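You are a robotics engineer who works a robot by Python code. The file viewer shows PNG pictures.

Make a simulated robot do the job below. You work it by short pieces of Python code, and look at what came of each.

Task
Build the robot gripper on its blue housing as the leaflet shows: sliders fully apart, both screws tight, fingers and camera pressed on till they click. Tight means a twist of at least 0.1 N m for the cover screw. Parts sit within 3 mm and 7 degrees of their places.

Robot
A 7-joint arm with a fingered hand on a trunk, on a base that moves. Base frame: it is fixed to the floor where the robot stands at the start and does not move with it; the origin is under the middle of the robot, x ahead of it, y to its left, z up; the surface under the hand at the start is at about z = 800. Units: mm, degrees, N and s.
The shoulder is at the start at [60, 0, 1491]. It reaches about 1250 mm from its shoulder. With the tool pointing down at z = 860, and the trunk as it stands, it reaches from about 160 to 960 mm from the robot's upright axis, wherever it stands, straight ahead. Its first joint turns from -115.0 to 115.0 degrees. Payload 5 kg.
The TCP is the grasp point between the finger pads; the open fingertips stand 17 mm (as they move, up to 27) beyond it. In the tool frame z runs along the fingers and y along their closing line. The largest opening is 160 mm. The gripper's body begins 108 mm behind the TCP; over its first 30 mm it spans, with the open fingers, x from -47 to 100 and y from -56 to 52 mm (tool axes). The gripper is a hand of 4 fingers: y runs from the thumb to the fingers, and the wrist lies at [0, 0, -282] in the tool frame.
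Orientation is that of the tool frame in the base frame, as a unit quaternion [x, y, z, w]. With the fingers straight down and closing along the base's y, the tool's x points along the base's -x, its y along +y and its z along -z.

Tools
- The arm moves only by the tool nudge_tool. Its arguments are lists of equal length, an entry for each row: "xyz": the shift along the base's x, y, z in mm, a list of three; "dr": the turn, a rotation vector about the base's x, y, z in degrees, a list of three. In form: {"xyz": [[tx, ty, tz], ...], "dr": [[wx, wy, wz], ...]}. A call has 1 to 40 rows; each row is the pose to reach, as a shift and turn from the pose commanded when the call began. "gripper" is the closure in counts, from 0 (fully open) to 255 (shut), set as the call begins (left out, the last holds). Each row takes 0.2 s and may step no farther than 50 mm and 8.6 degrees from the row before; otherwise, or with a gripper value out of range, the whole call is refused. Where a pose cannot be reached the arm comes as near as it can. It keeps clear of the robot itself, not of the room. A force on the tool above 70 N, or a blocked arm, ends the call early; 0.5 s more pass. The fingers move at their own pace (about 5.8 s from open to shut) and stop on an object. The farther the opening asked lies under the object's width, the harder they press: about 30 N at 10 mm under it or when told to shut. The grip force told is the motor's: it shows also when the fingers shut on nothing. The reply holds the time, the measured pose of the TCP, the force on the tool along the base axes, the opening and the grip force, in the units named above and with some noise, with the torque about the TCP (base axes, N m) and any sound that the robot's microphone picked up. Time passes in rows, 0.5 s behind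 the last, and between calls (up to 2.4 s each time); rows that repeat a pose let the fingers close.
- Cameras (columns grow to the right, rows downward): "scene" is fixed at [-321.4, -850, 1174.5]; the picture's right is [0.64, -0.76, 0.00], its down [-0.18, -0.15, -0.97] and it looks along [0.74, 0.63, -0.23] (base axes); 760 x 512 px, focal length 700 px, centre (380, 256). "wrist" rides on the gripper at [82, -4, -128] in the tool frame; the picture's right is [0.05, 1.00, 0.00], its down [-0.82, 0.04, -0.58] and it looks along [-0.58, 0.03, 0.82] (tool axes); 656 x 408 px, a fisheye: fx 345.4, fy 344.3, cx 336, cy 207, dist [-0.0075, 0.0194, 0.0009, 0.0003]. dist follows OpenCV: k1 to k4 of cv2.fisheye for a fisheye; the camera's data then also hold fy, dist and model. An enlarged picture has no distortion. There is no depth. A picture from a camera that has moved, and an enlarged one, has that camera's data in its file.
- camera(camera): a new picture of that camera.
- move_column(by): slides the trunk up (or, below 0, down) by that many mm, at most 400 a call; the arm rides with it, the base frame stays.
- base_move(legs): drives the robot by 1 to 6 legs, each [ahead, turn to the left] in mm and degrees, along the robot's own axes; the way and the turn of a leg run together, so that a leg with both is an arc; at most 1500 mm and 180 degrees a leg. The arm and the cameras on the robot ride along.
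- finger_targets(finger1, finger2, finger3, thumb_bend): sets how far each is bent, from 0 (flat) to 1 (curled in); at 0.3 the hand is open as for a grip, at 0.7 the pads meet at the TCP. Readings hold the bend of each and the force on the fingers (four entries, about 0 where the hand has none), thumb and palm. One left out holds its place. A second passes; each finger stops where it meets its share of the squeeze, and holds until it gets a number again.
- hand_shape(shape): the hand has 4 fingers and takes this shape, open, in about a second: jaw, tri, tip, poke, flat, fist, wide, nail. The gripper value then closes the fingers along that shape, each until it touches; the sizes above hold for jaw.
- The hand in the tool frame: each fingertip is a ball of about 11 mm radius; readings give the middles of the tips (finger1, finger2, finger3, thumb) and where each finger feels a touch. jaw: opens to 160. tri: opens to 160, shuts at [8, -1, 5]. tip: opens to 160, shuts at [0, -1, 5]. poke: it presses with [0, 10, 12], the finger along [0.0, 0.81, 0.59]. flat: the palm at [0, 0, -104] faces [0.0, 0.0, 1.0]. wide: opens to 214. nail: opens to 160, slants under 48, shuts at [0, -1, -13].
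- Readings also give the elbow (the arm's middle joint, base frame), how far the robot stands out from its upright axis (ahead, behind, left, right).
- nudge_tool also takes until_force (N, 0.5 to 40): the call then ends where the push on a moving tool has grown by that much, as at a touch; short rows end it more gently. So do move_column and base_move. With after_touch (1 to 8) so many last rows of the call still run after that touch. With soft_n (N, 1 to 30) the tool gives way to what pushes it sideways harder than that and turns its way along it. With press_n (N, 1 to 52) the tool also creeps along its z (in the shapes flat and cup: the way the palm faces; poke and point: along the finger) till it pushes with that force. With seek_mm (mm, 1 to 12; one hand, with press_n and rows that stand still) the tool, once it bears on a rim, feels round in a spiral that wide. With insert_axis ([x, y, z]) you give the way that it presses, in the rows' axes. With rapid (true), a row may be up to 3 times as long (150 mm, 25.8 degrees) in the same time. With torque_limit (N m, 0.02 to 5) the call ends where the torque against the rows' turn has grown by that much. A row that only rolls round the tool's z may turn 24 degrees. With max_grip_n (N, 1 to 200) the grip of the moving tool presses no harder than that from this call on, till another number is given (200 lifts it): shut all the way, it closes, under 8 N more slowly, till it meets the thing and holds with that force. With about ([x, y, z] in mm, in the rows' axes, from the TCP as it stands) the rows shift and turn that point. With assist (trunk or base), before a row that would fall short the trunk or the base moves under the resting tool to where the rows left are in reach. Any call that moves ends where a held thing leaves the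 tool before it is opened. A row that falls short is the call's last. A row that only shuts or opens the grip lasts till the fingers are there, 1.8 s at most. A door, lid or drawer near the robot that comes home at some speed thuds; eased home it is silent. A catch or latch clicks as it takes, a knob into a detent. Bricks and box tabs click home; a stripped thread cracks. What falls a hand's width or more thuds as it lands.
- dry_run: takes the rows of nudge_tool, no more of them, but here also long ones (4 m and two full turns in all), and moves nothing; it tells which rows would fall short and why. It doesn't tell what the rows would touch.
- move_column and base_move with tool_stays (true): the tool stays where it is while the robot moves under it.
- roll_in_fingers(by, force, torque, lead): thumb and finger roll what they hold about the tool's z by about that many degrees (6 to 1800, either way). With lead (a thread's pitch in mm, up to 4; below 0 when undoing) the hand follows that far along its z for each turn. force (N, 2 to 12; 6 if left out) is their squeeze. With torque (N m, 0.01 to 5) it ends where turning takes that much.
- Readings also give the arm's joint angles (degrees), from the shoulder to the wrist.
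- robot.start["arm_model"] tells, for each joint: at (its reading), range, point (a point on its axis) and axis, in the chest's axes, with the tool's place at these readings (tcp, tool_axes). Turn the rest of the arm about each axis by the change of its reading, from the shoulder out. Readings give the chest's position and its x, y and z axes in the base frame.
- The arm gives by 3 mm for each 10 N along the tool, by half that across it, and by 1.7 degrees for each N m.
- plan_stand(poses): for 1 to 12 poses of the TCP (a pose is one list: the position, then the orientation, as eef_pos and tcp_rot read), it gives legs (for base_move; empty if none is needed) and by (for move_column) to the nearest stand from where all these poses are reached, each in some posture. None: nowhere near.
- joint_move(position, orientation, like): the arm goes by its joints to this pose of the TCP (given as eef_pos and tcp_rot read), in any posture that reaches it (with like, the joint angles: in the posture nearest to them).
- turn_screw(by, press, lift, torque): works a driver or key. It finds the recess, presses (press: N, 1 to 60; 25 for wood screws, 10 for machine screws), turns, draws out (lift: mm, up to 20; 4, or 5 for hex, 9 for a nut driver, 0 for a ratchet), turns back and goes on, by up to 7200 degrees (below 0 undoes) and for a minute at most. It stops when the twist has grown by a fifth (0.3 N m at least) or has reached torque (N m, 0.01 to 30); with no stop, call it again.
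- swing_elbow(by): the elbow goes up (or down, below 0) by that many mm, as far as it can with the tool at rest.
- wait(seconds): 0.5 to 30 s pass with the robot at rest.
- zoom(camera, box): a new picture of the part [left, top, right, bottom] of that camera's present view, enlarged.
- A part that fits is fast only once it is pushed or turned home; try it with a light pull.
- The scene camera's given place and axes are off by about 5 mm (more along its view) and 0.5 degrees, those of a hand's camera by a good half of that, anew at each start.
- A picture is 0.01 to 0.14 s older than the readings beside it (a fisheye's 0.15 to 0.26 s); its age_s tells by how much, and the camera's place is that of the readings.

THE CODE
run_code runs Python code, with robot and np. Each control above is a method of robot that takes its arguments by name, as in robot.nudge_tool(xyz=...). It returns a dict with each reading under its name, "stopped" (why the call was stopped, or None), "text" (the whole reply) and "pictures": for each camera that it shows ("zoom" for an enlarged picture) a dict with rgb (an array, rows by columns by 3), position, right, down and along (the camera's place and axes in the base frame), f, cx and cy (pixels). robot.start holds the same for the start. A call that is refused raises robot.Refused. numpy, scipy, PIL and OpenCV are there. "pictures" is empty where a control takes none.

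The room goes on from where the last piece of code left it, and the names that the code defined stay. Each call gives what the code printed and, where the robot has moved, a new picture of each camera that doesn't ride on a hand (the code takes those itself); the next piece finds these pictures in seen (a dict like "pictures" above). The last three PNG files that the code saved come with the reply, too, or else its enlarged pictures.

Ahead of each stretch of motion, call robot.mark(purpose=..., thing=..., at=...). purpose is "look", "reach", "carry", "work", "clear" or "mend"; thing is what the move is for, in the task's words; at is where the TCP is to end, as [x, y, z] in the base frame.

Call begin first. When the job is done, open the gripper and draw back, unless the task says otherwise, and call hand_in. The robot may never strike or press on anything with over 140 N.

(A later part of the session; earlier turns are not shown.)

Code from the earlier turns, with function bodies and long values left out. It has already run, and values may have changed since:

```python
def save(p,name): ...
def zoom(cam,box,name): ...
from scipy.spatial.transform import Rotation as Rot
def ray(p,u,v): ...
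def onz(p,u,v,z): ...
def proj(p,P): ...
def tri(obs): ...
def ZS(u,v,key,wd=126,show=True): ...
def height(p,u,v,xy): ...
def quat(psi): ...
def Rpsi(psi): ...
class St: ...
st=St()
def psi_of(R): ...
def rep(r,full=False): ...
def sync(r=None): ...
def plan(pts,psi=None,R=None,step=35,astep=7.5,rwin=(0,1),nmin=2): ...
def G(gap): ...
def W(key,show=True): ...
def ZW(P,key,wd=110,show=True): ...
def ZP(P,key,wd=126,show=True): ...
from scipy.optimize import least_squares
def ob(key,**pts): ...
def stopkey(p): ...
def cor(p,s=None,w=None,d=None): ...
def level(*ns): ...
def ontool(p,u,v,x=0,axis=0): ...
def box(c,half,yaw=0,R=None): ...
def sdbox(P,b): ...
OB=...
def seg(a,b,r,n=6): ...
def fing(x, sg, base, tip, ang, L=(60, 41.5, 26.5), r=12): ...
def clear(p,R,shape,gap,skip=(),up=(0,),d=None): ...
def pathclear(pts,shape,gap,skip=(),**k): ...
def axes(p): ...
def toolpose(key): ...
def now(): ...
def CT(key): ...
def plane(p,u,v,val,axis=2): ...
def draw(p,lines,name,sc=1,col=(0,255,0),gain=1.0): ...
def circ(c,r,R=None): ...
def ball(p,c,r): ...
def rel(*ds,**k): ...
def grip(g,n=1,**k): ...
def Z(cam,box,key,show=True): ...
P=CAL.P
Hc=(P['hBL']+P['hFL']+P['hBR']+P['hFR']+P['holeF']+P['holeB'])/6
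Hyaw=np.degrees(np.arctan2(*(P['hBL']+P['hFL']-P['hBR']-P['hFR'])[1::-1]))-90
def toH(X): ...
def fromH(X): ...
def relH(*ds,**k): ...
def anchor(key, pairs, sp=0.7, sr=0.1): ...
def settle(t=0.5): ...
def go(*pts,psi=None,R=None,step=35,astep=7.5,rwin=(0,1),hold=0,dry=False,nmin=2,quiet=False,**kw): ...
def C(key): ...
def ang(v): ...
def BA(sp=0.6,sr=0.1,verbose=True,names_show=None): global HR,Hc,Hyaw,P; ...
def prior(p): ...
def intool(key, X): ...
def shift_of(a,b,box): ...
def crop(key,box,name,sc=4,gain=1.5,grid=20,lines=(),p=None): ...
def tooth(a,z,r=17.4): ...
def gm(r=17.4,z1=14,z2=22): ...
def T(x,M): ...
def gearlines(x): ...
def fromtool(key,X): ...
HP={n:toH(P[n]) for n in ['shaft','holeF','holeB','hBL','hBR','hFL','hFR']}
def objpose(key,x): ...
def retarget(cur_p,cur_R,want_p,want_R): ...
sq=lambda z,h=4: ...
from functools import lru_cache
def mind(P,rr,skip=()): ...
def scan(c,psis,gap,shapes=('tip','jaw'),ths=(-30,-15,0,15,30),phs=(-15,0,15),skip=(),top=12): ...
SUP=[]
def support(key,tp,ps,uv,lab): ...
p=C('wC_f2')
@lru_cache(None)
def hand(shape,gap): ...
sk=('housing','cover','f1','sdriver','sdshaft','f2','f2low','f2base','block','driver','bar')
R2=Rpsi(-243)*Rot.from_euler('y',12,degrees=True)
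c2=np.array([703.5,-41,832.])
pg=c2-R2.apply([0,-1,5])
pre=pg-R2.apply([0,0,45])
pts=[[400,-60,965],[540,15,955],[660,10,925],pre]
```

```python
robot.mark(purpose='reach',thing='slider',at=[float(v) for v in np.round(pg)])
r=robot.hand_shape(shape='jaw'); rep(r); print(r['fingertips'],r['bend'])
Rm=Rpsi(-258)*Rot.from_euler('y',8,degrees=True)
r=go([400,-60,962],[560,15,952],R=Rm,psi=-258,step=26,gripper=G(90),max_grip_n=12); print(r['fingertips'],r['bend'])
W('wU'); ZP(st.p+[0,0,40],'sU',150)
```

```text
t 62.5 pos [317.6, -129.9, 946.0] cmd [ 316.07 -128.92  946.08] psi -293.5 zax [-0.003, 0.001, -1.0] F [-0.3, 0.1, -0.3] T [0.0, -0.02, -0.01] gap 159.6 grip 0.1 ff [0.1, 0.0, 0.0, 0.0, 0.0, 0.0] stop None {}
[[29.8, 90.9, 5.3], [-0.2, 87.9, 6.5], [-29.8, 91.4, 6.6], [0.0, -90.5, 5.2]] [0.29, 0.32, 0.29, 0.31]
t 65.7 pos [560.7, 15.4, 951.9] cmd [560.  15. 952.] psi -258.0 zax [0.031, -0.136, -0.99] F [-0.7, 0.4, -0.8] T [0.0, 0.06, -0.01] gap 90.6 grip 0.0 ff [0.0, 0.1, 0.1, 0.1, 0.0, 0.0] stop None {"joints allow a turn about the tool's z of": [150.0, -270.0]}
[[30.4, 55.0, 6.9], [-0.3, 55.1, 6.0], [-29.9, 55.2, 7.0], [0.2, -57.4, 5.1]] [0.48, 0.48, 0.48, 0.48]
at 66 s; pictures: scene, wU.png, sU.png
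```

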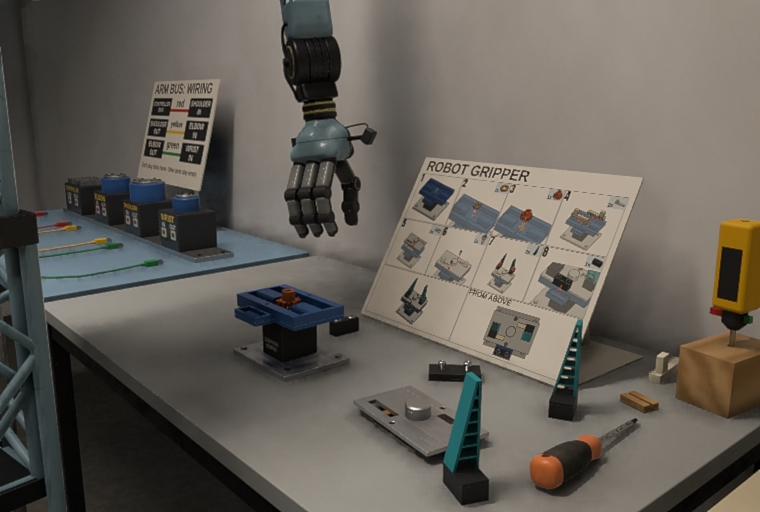

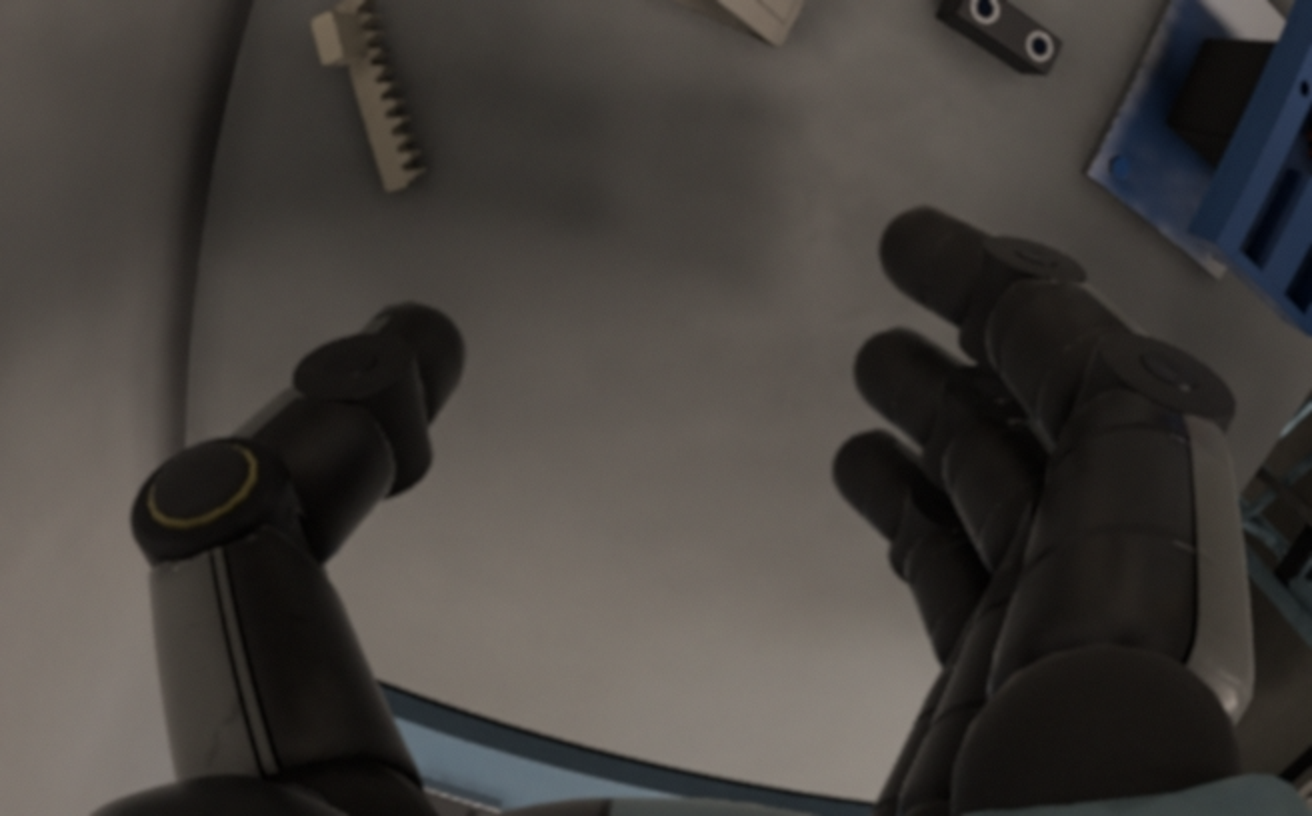

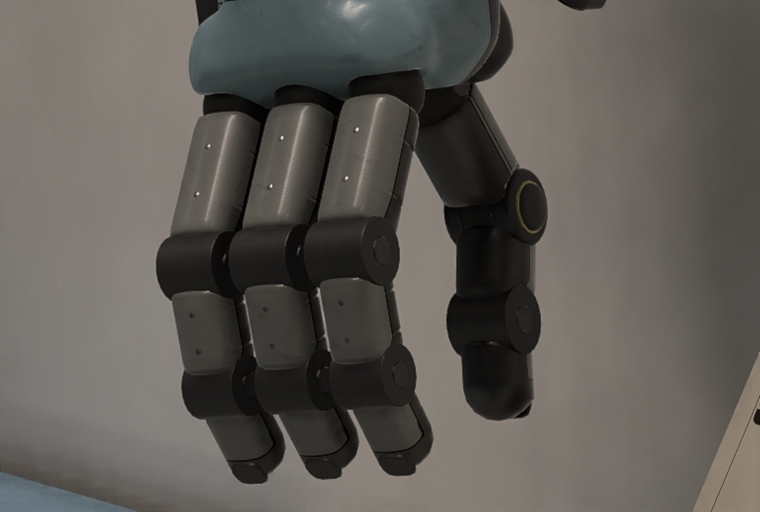

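```python
r=go([660,8,925],pre,R=R2,psi=-243,step=18,gripper=G(26)); print(r['fingertips'],r['joint angles'],r['elbow'])
settle(); W('wV'); ZW([325,200],'wV_rack',170)
```

```text
t 68.8 pos [699.1, -33.0, 881.0] cmd [697.89 -32.19 880.91] psi -242.9 zax [0.093, -0.183, -0.979] F [-0.8, -0.4, 0.1] T [0.01, 0.03, -0.02] gap 25.8 grip 0.0 ff [0.0, 0.0, 0.1, 0.1, 0.1, 0.1] stop None {"joints allow a turn about the tool's z of": [170.0, -220.0]}
[[30.0, 23.3, 6.7], [0.2, 24.4, 5.9], [-29.8, 23.0, 6.9], [-0.5, -26.3, 4.8]] [-3.6, 72.2, -2.4, 97.5, 123.5, -10.3, 31.7] [546.3, 29.1, 1602.4]
t 69.3 pos [699.1, -33.1, 881.0] cmd [697.89 -32.19 880.91] psi -242.9 zax [0.093, -0.183, -0.979] F [0.8, -0.2, -0.1] T [0.0, -0.02, 0.03] gap 25.8 grip 0.1 ff [0.0, 0.1, 0.0, 0.0, 0.0, 0.1] stop None {'mean force': [0.28, 0.35, 0.28]}
at 69 s; pictures: scene, wV.png, wV_rack.png
```

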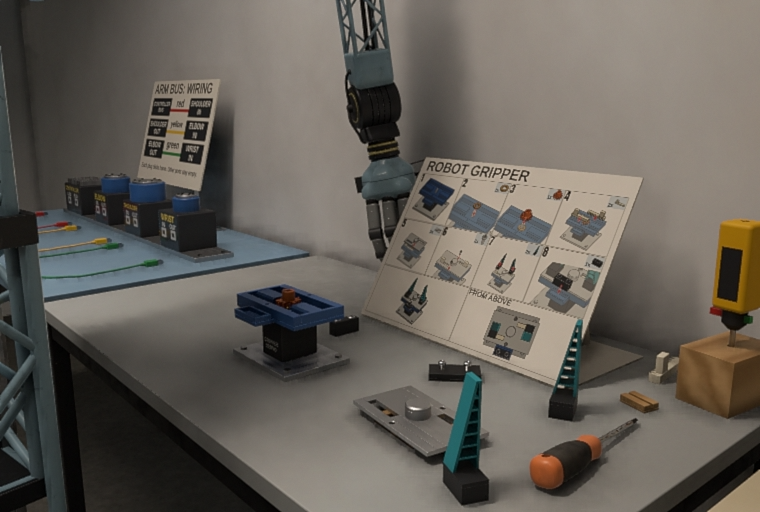

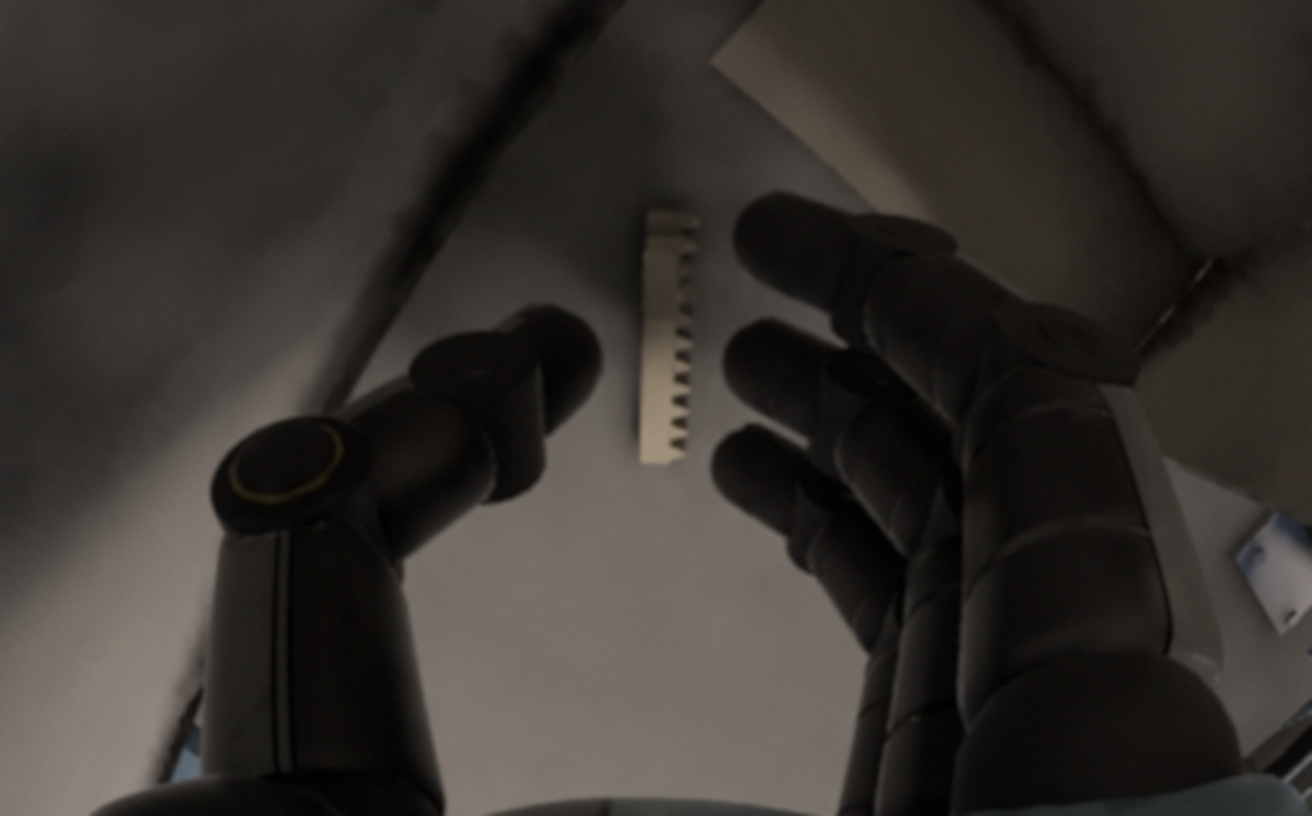

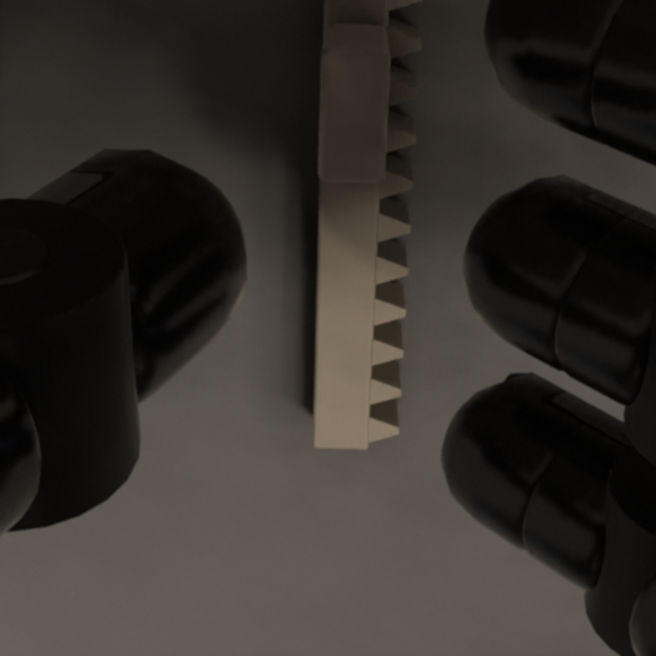

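```python
ZW([332,168],'wV_rack2',140,False); crop('wV_rack2',(230,0,430,656),'a.png',sc=2,gain=1.8)
ZW([335,130],'wV_rack3',70,False); crop('wV_rack3',(0,0,656,656),'b.png',sc=1,gain=2,grid=50)
```

```text
at 69 s; pictures: a.png, b.png
```

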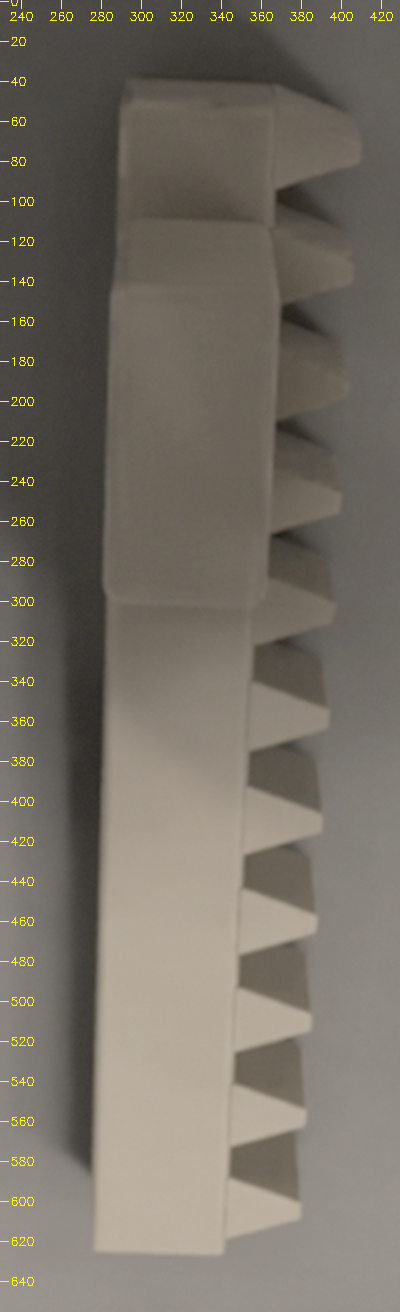

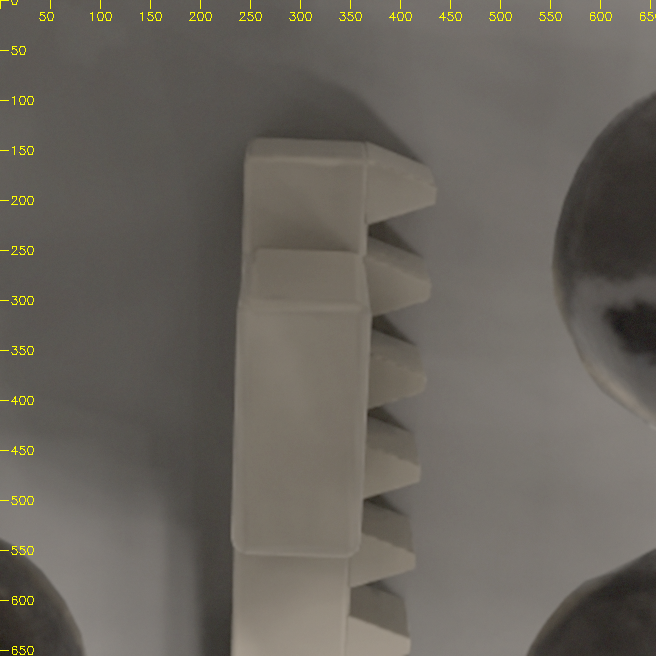

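```python
p=C('wV_rack2')
tips=[(409,76),(406,135),(403,192),(400,249),(397,304),(394,358),(391,410),(388,461),(385,511),(382,558),(379,605)]
for zb in (812,813):
    t=np.array([onz(p,*q,zb) for q in tips]); dirr=t[-1]-t[0]; print(zb,np.linalg.norm(dirr)/10,ang(dirr))
zb=812.3
t=np.array([onz(p,*q,zb) for q in tips]); e=np.array([onz(p,*q,zb) for q in [(289,48),(366,52),(276,625.5),(341,627)]]); po=np.array([onz(p,*q,zb+24) for q in [(285,141),(369,145),(363,303),(281,301)]])
yaw=ang(t[-1]-t[0]); o=e[:2].mean(0); RR=Rot.from_euler('z',yaw,degrees=True)
print(RR.inv().apply(t-o)[:,:2].T,RR.inv().apply(e-o),RR.inv().apply(po-o),po.mean(0))
print('rack end bottom',RR.inv().apply(onz(p,330,40,800.3)-o),'post foot',RR.inv().apply(onz(p,327,109,zb)-o))
```

```text
812 7.867804136858193 117.43835457124248
813 7.830360887290271 117.43835457124251
[[ 2.88 10.58 18.25 26.15 34.   41.93 49.8  57.74 65.75 73.49 81.44]
 [10.9  10.95 10.98 11.01 11.03 11.04 11.04 11.02 11.   10.95 10.9 ]] [[-0.05 -5.07  0.  ]
 [ 0.05  5.07  0.  ]
 [85.55 -4.74  0.  ]
 [85.45  5.25  0.  ]] [[ 7.75 -4.75 24.  ]
 [ 7.82  5.27 24.  ]
 [27.25  5.46 24.  ]
 [27.39 -4.74 24.  ]] [704.18 -41.68 836.3 ]
rack end bottom [  0.1    0.33 -12.  ] post foot [7.59 0.21 0.  ]
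at 69 s; pictures: none, as the robot has not moved
```

```python
R2=Rpsi(-242.6)*Rot.from_euler('y',12,degrees=True)
c2=np.r_[(po.mean(0)+RR.apply([1.5,0,0]))[:2],831.8]
off=fromtool('wV_rack2',[0,0,0])-st.p; print(off)
pg=c2-R2.apply([0,-1,5])-off
print(clear(pg,R2,'jaw',26),clear(pg,R2,'tip',10))
r=go(pg,R=R2,step=7,until_force=4); print(r['fingertips'])
settle(); ZW([325,200],'wW_rack',170,False); crop('wW_rack',(0,0,656,656),'a.png',sc=1,gain=1.8,grid=50)
```

```text
[ 0.75 -0.94  0.09]
[('wall', 21), ('leaflet', 30), ('prop', 79), ('housing', 249)] [('leaflet', 7), ('wall', 25), ('prop', 36), ('housing', 195)]
t 71.8 pos [703.4, -39.5, 835.4] cmd [701.37 -38.95 836.6 ] psi -242.6 zax [0.09, -0.185, -0.979] F [0.2, 0.0, 0.3] T [-0.03, 0.0, -0.04] gap 25.8 grip 0.0 ff [0.1, 0.0, 0.1, 0.0, 0.0, 0.1] stop None {"joints allow a turn about the tool's z of": [170.0, -220.0]}
[[30.0, 23.3, 6.7], [0.2, 24.4, 5.9], [-29.8, 23.0, 6.9], [-0.5, -26.3, 4.8]]
t 72.3 pos [703.5, -39.4, 835.7] cmd [701.37 -38.95 836.6 ] psi -242.6 zax [0.09, -0.185, -0.979] F [0.7, -0.4, 0.6] T [-0.01, 0.02, -0.01] gap 25.8 grip 0.0 ff [0.0, 0.0, 0.1, 0.1, 0.0, 0.1] stop None {'mean force': [0.26, 0.13, -0.2]}
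at 72 s; pictures: scene, a.png
```

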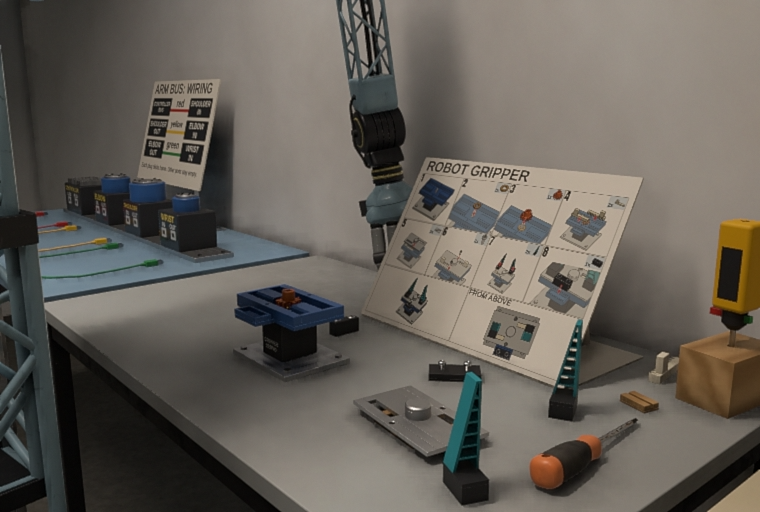

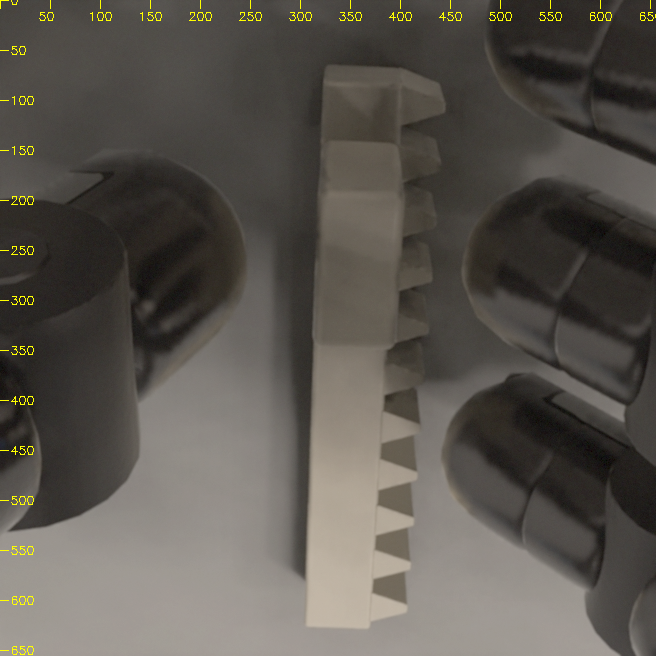

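```python
r=robot.finger_targets(finger1=0.42,finger2=0.7,finger3=0.36,thumb_bend=0.7); rep(r); print(r['fingertips'],r['bend'])
settle(); ZW([325,200],'wX_rack',170,False); crop('wX_rack',(0,0,656,656),'a.png',sc=1,gain=1.8,grid=50)
```

```text
t 73.6 pos [703.5, -39.4, 835.8] cmd [701.37 -38.95 836.6 ] psi -242.6 zax [0.09, -0.185, -0.979] F [-0.1, 0.1, -0.2] T [0.0, 0.01, -0.02] gap 52.1 grip 3.4 ff [0.0, 3.6, 0.0, 0.0, 3.6, 0.0] stop None {'mean force': [0.17, 0.19, -0.18], 'touch': [None, [0.6, 7.6, 6.8], None, [-0.1, -3.1, 4.9]]}
[[29.9, 45.3, 9.0], [0.2, 15.7, 7.6], [-30.1, 47.5, 10.3], [0.3, -14.3, 3.0]] [0.52, 0.67, 0.51, 0.7]
t 74.1 pos [703.5, -39.4, 835.7] cmd [701.37 -38.95 836.6 ] psi -242.6 zax [0.09, -0.185, -0.979] F [0.8, -0.7, -1.3] T [-0.01, 0.04, 0.0] gap 56.2 grip 4.3 ff [0.0, 5.3, 0.0, 0.1, 5.2, 0.0] stop None {'mean force': [-0.72, 0.22, -0.11], 'touch': [None, [0.4, 8.1, 6.0], None, [0.6, -1.7, 4.7]]}
at 74 s; pictures: scene, a.png
```

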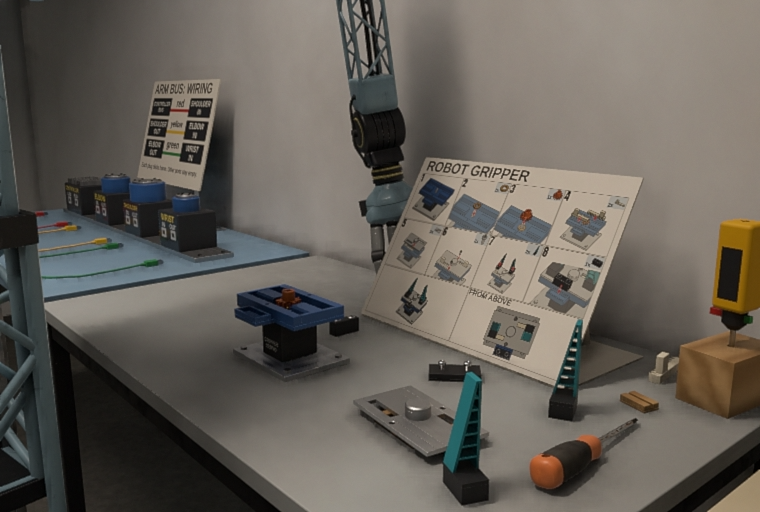

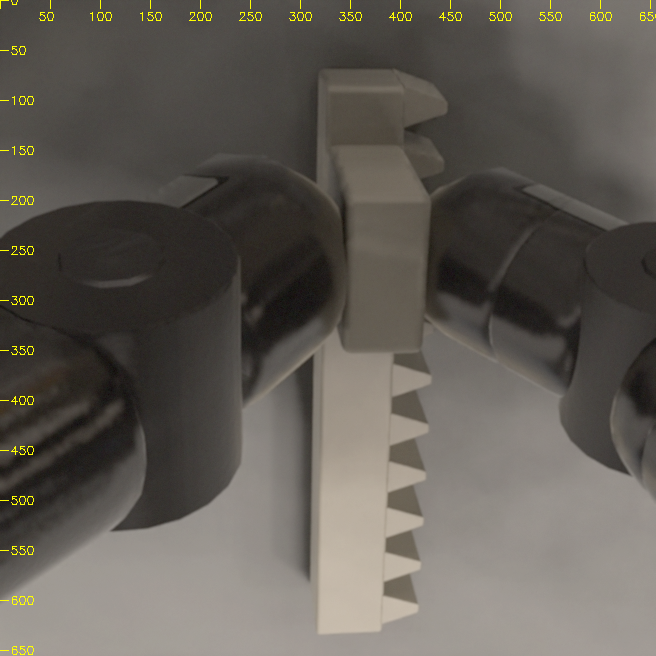

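```python
robot.mark(purpose='carry',thing='slider',at=[float(v) for v in np.round(fromH([23.5,-51,24]))])
r=rel([0,1,10],[-2,5,26],step=7); print(r['fingertips'],r['bend'])
ZW([325,200],'wY_rack',170,False); crop('wY_rack',(0,0,656,656),'a.png',sc=1,gain=1.8,grid=50)
```

```text
t 75.7 pos [700.4, -36.0, 863.2] cmd [699.37 -33.95 862.6 ] psi -242.6 zax [0.091, -0.183, -0.979] F [0.0, -0.2, 0.1] T [-0.01, -0.03, -0.03] gap 56.6 grip 5.3 ff [0.0, 5.1, 0.0, 0.1, 5.1, 0.1] stop None {'touch': [None, [0.2, 8.6, 6.4], None, [-0.2, -2.0, 5.5]], "joints allow a turn about the tool's z of": [170.0, -220.0]}
[[30.3, 52.3, 9.7], [1.1, 16.7, 7.9], [-30.5, 57.6, 11.6], [0.2, -12.4, 2.9]] [0.49, 0.67, 0.45, 0.7]
at 76 s; pictures: scene, a.png
```

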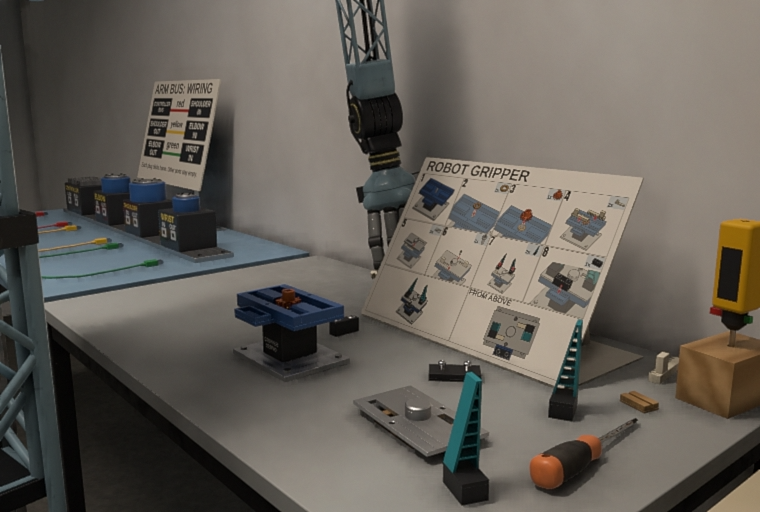

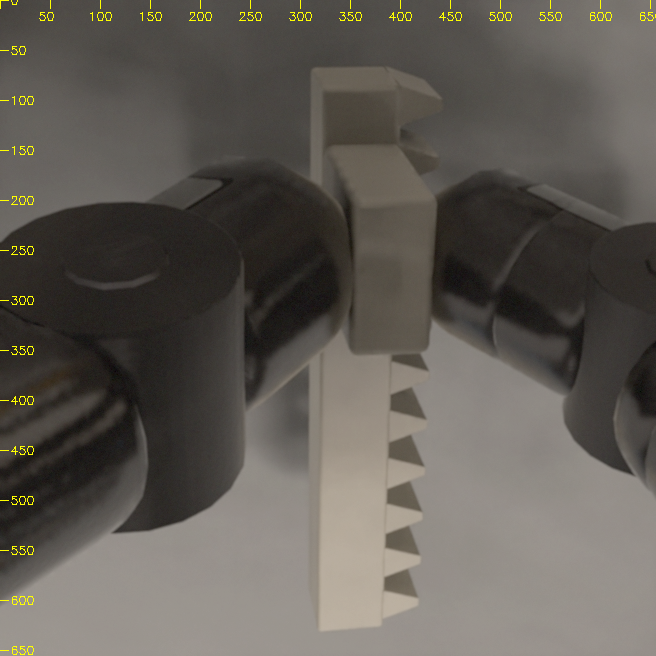

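```python
RK={**{'t%d'%i:[2.7+7.855*i,10.8,12] for i in range(11)},'fb':[85.5,-5,12],'fr':[85.5,5,12],'nb':[0,-5,12],'nr':[0,5,12],'nb0':[0,-5,0],'nr0':[0,5,0],'fb0':[85.5,-5,0],'fr0':[85.5,5,0],'p0':[7.5,-5,36],'p1':[7.5,5,36],'p2':[27.3,5,36],'p3':[27.3,-5,36]}
def fit(key,M,pts,x0,extra=()):
    names=list(pts); uv=np.array([pts[n] for n in names],float); MM=np.array([M[n] for n in names],float); cam=CT(key)
    def res(x):
        r=list((proj(cam,T(x,MM))-uv).ravel())
        for k,q in extra:
            r+=list((proj(C(k),fromtool(key,T(x,np.array([M[n] for n in q],float))))-np.array(list(q.values()))).ravel())
        return r
    s=least_squares(res,x0); print('fit',s.x,'rms',round(np.sqrt(np.mean(s.fun**2)),2),'max',round(np.abs(s.fun).max(),1)); return s.x
def racklines(x):
    L=[[RK[k] for k in ('nb','nr','fr','fb','nb','nb0','nr0','nr')],[RK[k] for k in ('nb0','fb0','fb')],[RK[k] for k in ('p0','p1','p2','p3','p0')]]+[[RK['t%d'%i],np.array(RK['t%d'%i])*[1,1,0]] for i in range(11)]
    return [T(x,np.array(l,float)) for l in L]
Rr=st.R.inv()*RR; x0=np.r_[-Rr.apply([19,0,31.5])+[0,0,5],Rr.as_rotvec(degrees=True)]
rx=fit('wY_rack',RK,dict(t0=(441,102),t1=(438,163),t5=(428,371),t6=(427,422),t7=(425,470),t8=(423,516),t9=(420,560),t10=(418,603),fb=(320,630),fr=(383,626),nb=(324,91),nr=(399,86),nb0=(311,68),p0=(355,203),p1=(436,197),p2=(430,350),p3=(352,355)),x0)
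def toolfor(x,want_p,want_R):
    R=want_R*Rot.from_rotvec(x[3:],degrees=True).inv(); return np.array(want_p)-R.apply(x[:3]),R
RB=Rot.from_euler('z',Hyaw+90,degrees=True)
tp,tR=toolfor(rx,fromH([23.5,-69,18]),RB); print(tp,psi_of(tR),tR.as_matrix()[:,2])
tp2,_=toolfor(rx,fromH([23.5,-69,-13]),RB); print('tips at seat',toH(tR.apply(st.last['fingertips'])+tp2))
pts=[[680,-8,915],[590,15,960],[440,-60,975],[350,-160,970],tp-[0.8,-0.9,0]]
print(pathclear(pts,'jaw',(90,0),R=tR,rwin=(0.2,0.95)))
r=go(*pts,R=tR,step=24,rwin=(0.2,0.95))
settle(); ZW([325,200],'wZ_rack',170,False); crop('wZ_rack',(0,0,656,656),'a.png',sc=1,gain=1.5,grid=50); ZP(fromH([15,-20,15]),'sZ'); ZW([330,215],'wZ_house',300)
```

```text
fit [ 11.57  -2.52  38.44   0.86 168.1   14.97] rms 1.71 max 4.0
[ 336.26 -183.38  942.39] -280.60575494710696 [-0.2  -0.16 -0.97]
tips at seat [[-25.27 -80.32  27.94]
 [  9.88 -52.31  17.79]
 [-31.27 -20.92  15.17]
 [ 39.39 -51.25  17.37]]
[('leaflet', 11), ('wall', 29), ('housing', 33), ('prop', 75)]
t 81.2 pos [335.0, -184.1, 943.4] cmd [ 335.46 -182.48  942.39] psi -280.8 zax [-0.207, -0.164, -0.965] F [0.6, -0.8, -0.3] T [0.02, 0.06, 0.04] gap 56.6 grip 5.0 ff [0.1, 5.1, 0.1, 0.0, 5.2, 0.0] stop None {'touch': [None, [0.7, 8.2, 5.3], None, [0.3, -1.8, 4.1]], "joints allow a turn about the tool's z of": [160.0, -220.0]}
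t 81.7 pos [335.8, -184.3, 943.8] cmd [ 335.46 -182.48  942.39] psi -280.6 zax [-0.204, -0.167, -0.965] F [-0.1, -0.1, -0.8] T [-0.02, 0.03, -0.01] gap 56.6 grip 5.5 ff [0.0, 5.1, 0.0, 0.0, 5.1, 0.0] stop None {'mean force': [0.05, 0.17, -0.15], 'touch': [None, [-0.5, 7.9, 5.8], None, [0.2, -2.1, 5.1]]}
at 82 s; pictures: scene, a.png, sZ.png, wZ_house.png
```

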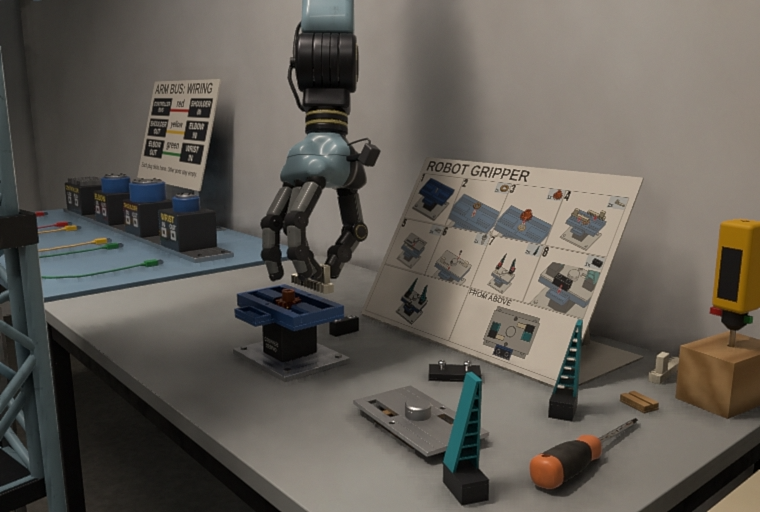

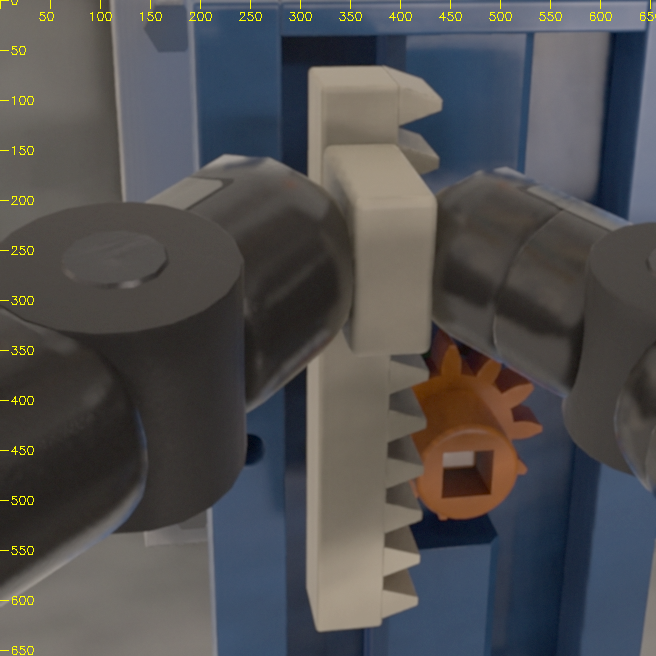

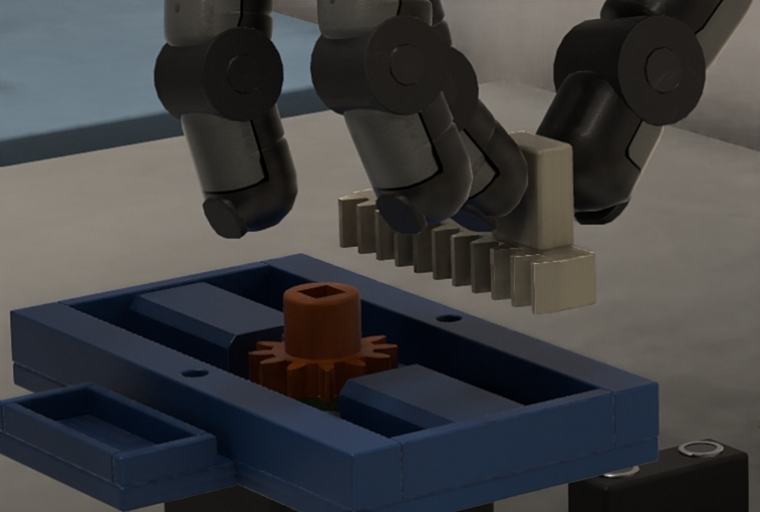

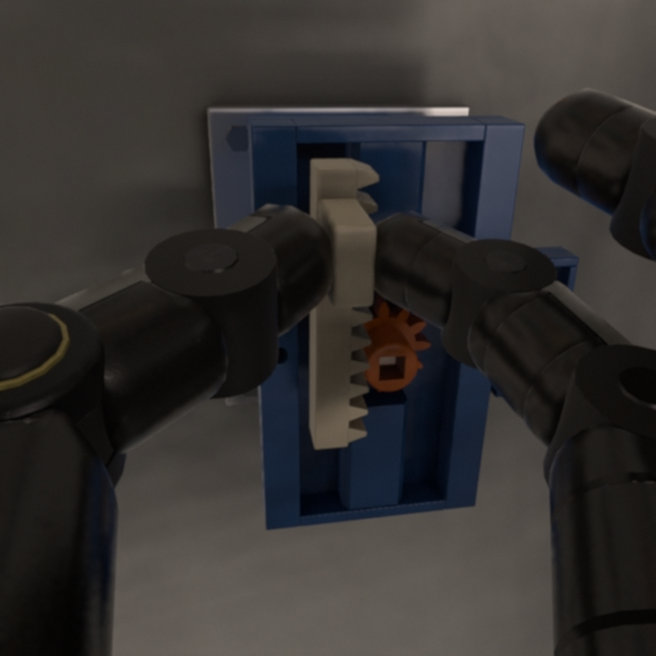

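```python
for i in range(11): RK['t%db'%i]=[2.7+7.855*i,10.8,0]
anchor('wZ_house',[('wZ_house',(251,126),HP['hBR']),('wZ_house',(524,124),HP['hFR']),('wZ_house',(266,529),HP['hBL']),('wZ_house',(475,506),HP['hFL'])])
rpts=dict(t0=(441,102),t1=(438,163),t5=(428,371),t6=(427,422),t7=(425,470),t8=(423,516),t9=(420,560),t10=(418,603),fb=(319,631),fr=(383,626),nb=(323,89),nr=(399,86),nb0=(308,67),fb0=(306,589))
rx=fit('wZ_rack',RK,rpts,rx,[('sZ',dict(t0=(532,263),t0b=(534,313),t10=(339,199),t10b=(340,246),nb=(596,253),nb0=(596,302)))])
def rackstate(key,x):
    q=toH(fromtool(key,T(x,np.array([[0,0,0],[85.5,0,0],[0,0,36.]])))); print('near',q[0],'far',q[1],'top',q[2])
rackstate('wZ_rack',rx)
crop('sZ',(230,110,670,450),'a.png',sc=3,lines=[fromtool('wZ_rack',L) for L in racklines(rx)]+[fromH([[28.8,69.5,0],[28.8,-69.5,0],[-28.8,-69.5,0]])])
anchor('wT_house',[('wT_house',(73,44),HP['hBR']),('wT_house',(258,556),HP['hBL']),('wT_house',(206.5,350),HP['holeB']),('wT_house',(468,300),HP['holeF'])])
p=C('wT_gear'); q=toH([onz(p,*a,Hc[2]-1.5) for a in [(120,284),(120,369),(168,450),(424,463),(479,391),(486,302),(447,222),(361,169),(259,160),(172,201)]]); print(q.T,[round((ang(a)+15)%30-15,1) for a in q])
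```

```text
anchor [-0.54  0.87 -0.25  0.03  0.02 -0.03] res [ 1.   0.3 -0.1  0.3 -0.4  0.5 -0.3 -0.8]
fit [ 12.67  -2.96  36.76   0.7  168.17  17.02] rms 1.63 max 3.5
near [ 22.89 -69.35  20.36] far [22.92 16.15 19.76] top [ 22.08 -69.1   56.35]
anchor [-0.77  0.11  0.07  0.02  0.04  0.03] res [ 0.1 -0.  -0.2  0.4  0.3  0.2  0.2 -0.6]
[[ 15.14  17.31  14.94  -9.01 -15.46 -17.53 -15.3   -8.63   0.08   8.55]
 [ -7.79   0.36   9.45  15.84   9.44   0.76  -7.5  -13.86 -16.49 -14.43]
 [ -1.5   -1.5   -1.5   -1.5   -1.5   -1.5   -1.5   -1.5   -1.5   -1.5 ]] [np.float64(2.8), np.float64(1.2), np.float64(2.3), np.float64(-0.4), np.float64(-1.4), np.float64(-2.5), np.float64(-3.9), np.float64(-1.9), np.float64(0.3), np.float64(0.6)]
at 82 s; pictures: a.png
```

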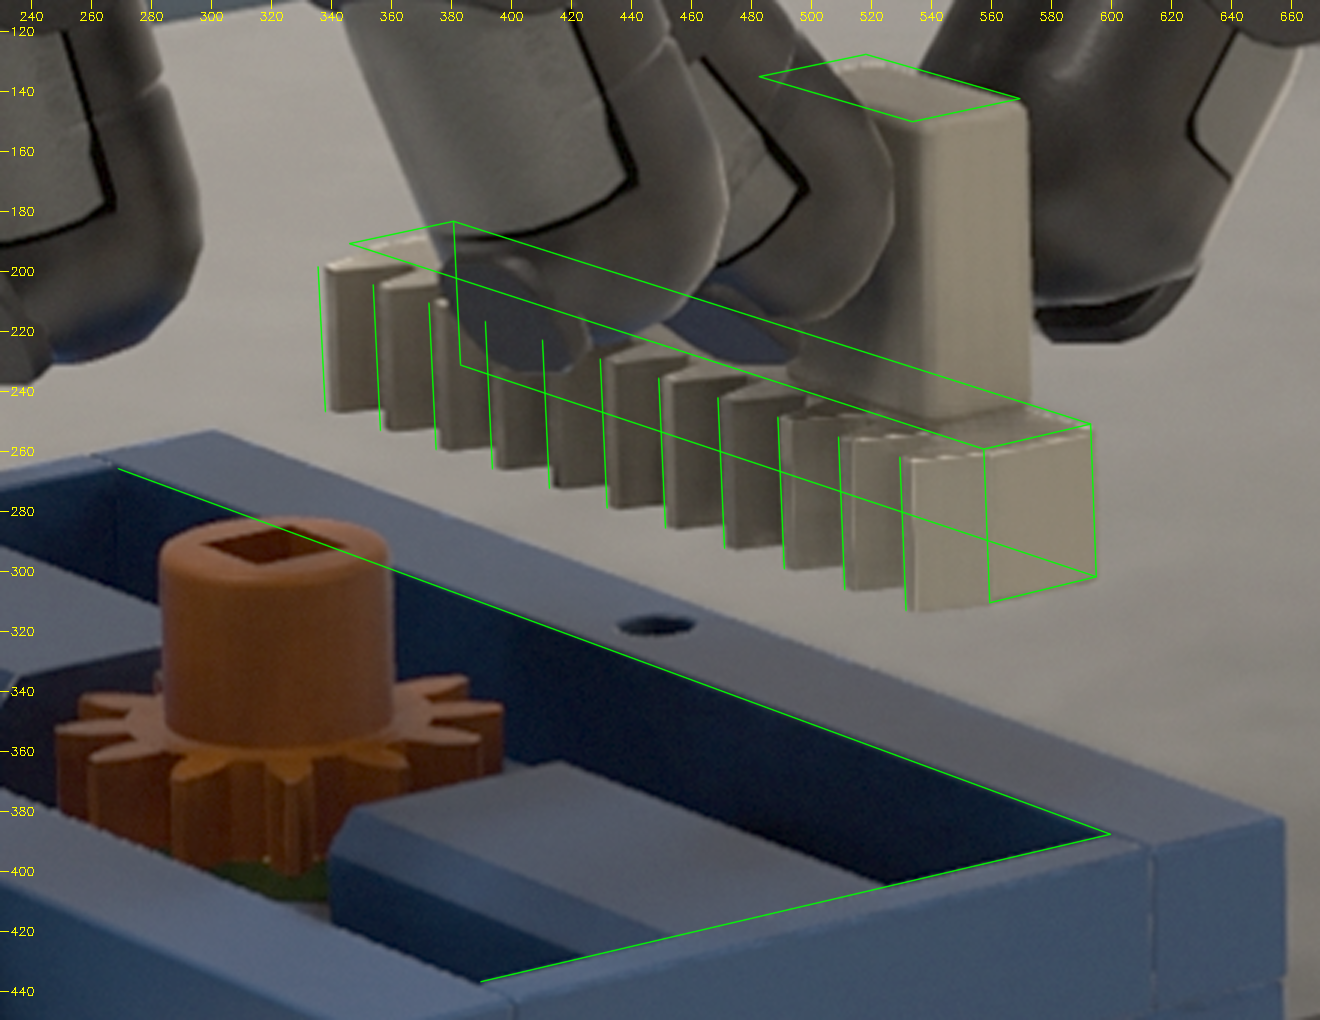

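```python
cp,cR=objpose('wZ_rack',rx); tp,tR,rv=retarget(cp,cR,fromH([23.3,-69.1,1.5]),RB); print(tp-st.p,rv)
r=go(tp,R=tR,step=6,astep=1)
settle(); ZW([325,200],'w1_rack',170,False); crop('w1_rack',(0,0,656,656),'a.png',sc=1,gain=1.5,grid=50); ZP(fromH([15,-20,15]),'s1'); ZW([330,215],'w1_house',300)
print(shift_of('wZ_rack','w1_rack',(320,80,400,380)),shift_of('sZ','s1',(535,150,570,300)))
```

```text
[  1.14  -0.16 -18.82] [0.6  1.21 0.02]
t 83.4 pos [336.7, -183.9, 923.5] cmd [ 336.6  -182.64  923.57] psi -280.6 zax [-0.224, -0.156, -0.962] F [-0.3, -0.7, -1.0] T [0.03, 0.0, -0.01] gap 56.6 grip 5.3 ff [0.0, 5.1, 0.0, 0.0, 5.1, 0.0] stop None {'touch': [None, [0.3, 8.1, 5.9], None, [0.3, -2.1, 5.3]], "joints allow a turn about the tool's z of": [160.0, -220.0]}
t 83.9 pos [336.7, -183.9, 923.3] cmd [ 336.6  -182.64  923.57] psi -280.6 zax [-0.224, -0.156, -0.962] F [0.0, -0.3, -0.7] T [0.03, 0.01, 0.01] gap 56.6 grip 5.1 ff [0.0, 5.1, 0.0, 0.0, 5.1, 0.0] stop None {'mean force': [-0.04, 0.17, -0.38], 'touch': [None, [0.2, 7.6, 5.5], None, [-0.3, -1.8, 4.7]]}
(array([0, 0]), 0.9880582094192505) (array([ 0, 84]), 0.8664186000823975)
at 84 s; pictures: scene, a.png, s1.png, w1_house.png
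```

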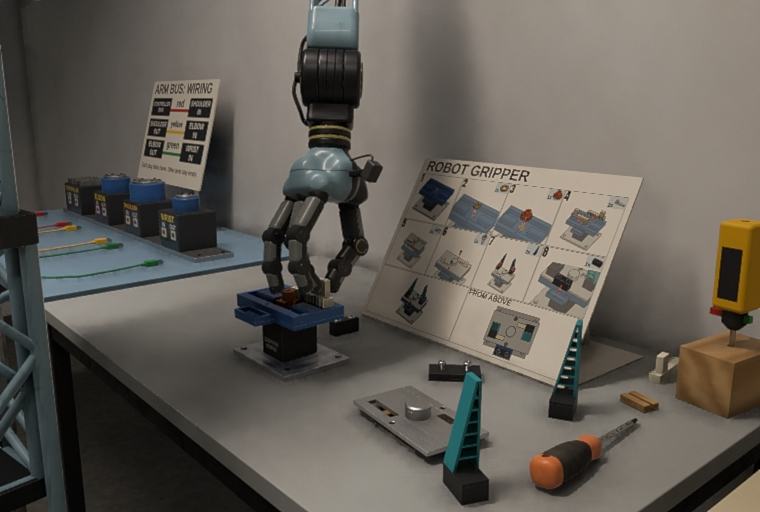

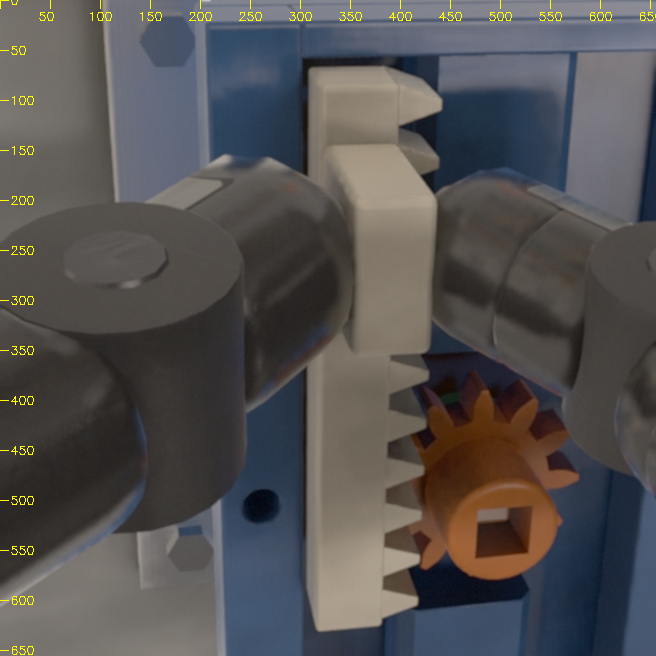

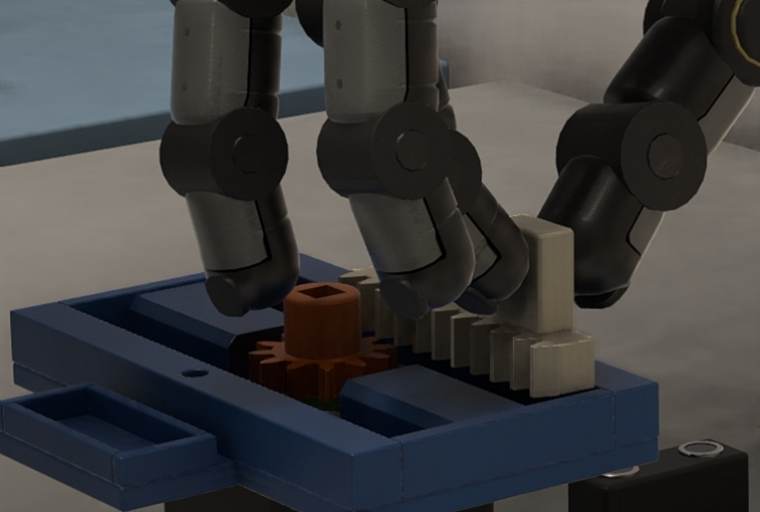

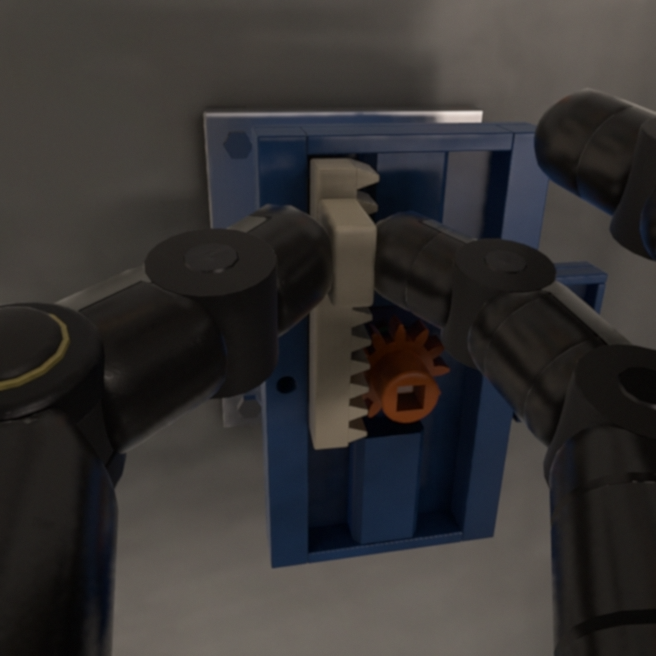

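```python
anchor('w1_house',[('w1_house',(257,141),HP['hBR']),('w1_house',(272,567),HP['hBL']),('w1_house',(494,537),HP['hFL']),('w1_house',(286,384.5),HP['holeB']),('w1_rack',(261,506),HP['holeB']),('w1_rack',(502.5,532),[0.05,0.25,12.7])])
rackstate('w1_rack',rx)
rx1=fit('w1_rack',RK,rpts,rx,[('s1',dict(t0=(530,346),t0b=(531,397),t10=(338,277),nb=(595,337),nb0=(595,387)))]); rackstate('w1_rack',rx1)
p=C('w1_rack'); print(toH([onz(p,303,59,Hc[2]),onz(p,600,52,Hc[2]),onz(p,302,640,Hc[2]),onz(p,308,67,Hc[2]+1)]))
```

```text
anchor [-0.4  -0.55  0.03 -0.   -0.03 -0.08] res [ 1.6 -2.2 -0.4  1.2 -0.8 -0.4  0.4  1.   1.2  1.5 -1.8 -1.3]
near [ 23.44 -69.4    0.57] far [23.51 16.09  0.5 ] top [ 23.34 -69.38  36.57]
fit [ 12.23  -2.72  37.3    0.65 168.22  16.47] rms 1.32 max 3.9
near [ 23.09 -69.07   0.02] far [23.26 16.43 -0.06] top [ 23.22 -69.04  36.02]
[[ 28.86 -70.24   0.  ]
 [-13.91 -70.37   0.  ]
 [ 29.18  26.58   0.  ]
 [ 28.33 -69.35   1.  ]]
at 84 s; pictures: none, as the robot has not moved
```

```python
z0=st.p[2]
r=relH([0,0,-6],step=1.5,until_force=2.5); print(z0-st.p[2])
ZW([325,200],'w2_rack',170,False); s1=shift_of('w1_rack','w2_rack',(330,190,440,360)); s2=shift_of('w1_rack','w2_rack',(312,590,385,640)); print(s1,s2)
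if not r['stopped'] and np.abs(s1[0]).max()<=3 and np.abs(s2[0]).max()<=4:
    r=relH([0,0,-8],step=1.5,until_force=2.5); print(z0-st.p[2])
settle(); ZW([325,200],'w2_rack',170,False); crop('w2_rack',(0,0,656,656),'a.png',sc=1,gain=1.5,grid=50); ZP(fromH([15,-20,15]),'s2')
```

```text
t 85.6 pos [338.2, -183.6, 917.0] cmd [ 336.6  -182.64  917.57] psi -280.5 zax [-0.224, -0.156, -0.962] F [-0.2, 0.5, -1.1] T [0.01, 0.01, -0.02] gap 56.6 grip 5.7 ff [0.1, 5.1, 0.0, 0.1, 5.1, 0.1] stop None {'touch': [None, [0.6, 7.5, 5.7], None, [-0.1, -1.5, 5.2]], "joints allow a turn about the tool's z of": [160.0, -210.0]}
6.0
(array([0, 0]), 0.9975951313972473) (array([1, 0]), 0.9919678568840027)
t 87.8 pos [336.3, -182.9, 911.6] cmd [ 336.6  -182.64  911.59] psi -280.6 zax [-0.225, -0.157, -0.962] F [-0.5, 0.4, 5.0] T [0.01, -0.06, 0.01] gap 64.3 grip 6.6 ff [0.0, 3.5, 0.0, 0.0, 9.5, 0.0] stop stopped in row 8: the force on the tool changed by as much as was asked; the commanded pose now lies on the row's line, as far along as the tool got {'touch': [None, [0.6, 7.6, 6.4], None, [-5.1, -8.9, 13.4]], "joints allow a turn about the tool's z of": [160.0, -200.0], 'stopped in row 8': "the force on the tool changed by as much as was asked; the commanded pose now lies on the row's line, as far along as the tool got"}
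11.978683385579984
t 88.3 pos [336.3, -182.9, 911.8] cmd [ 336.6  -182.64  911.59] psi -280.6 zax [-0.224, -0.156, -0.962] F [-0.7, 0.3, 4.4] T [0.05, -0.02, 0.04] gap 69.3 grip 5.7 ff [0.0, 3.4, 0.0, 0.0, 8.5, 0.1] stop None {'mean force': [-0.03, 0.69, 5.91], 'touch': [None, [-0.4, 8.2, 7.8], None, [-4.4, -9.0, 13.4]]}
at 88 s; pictures: scene, a.png, s2.png
```

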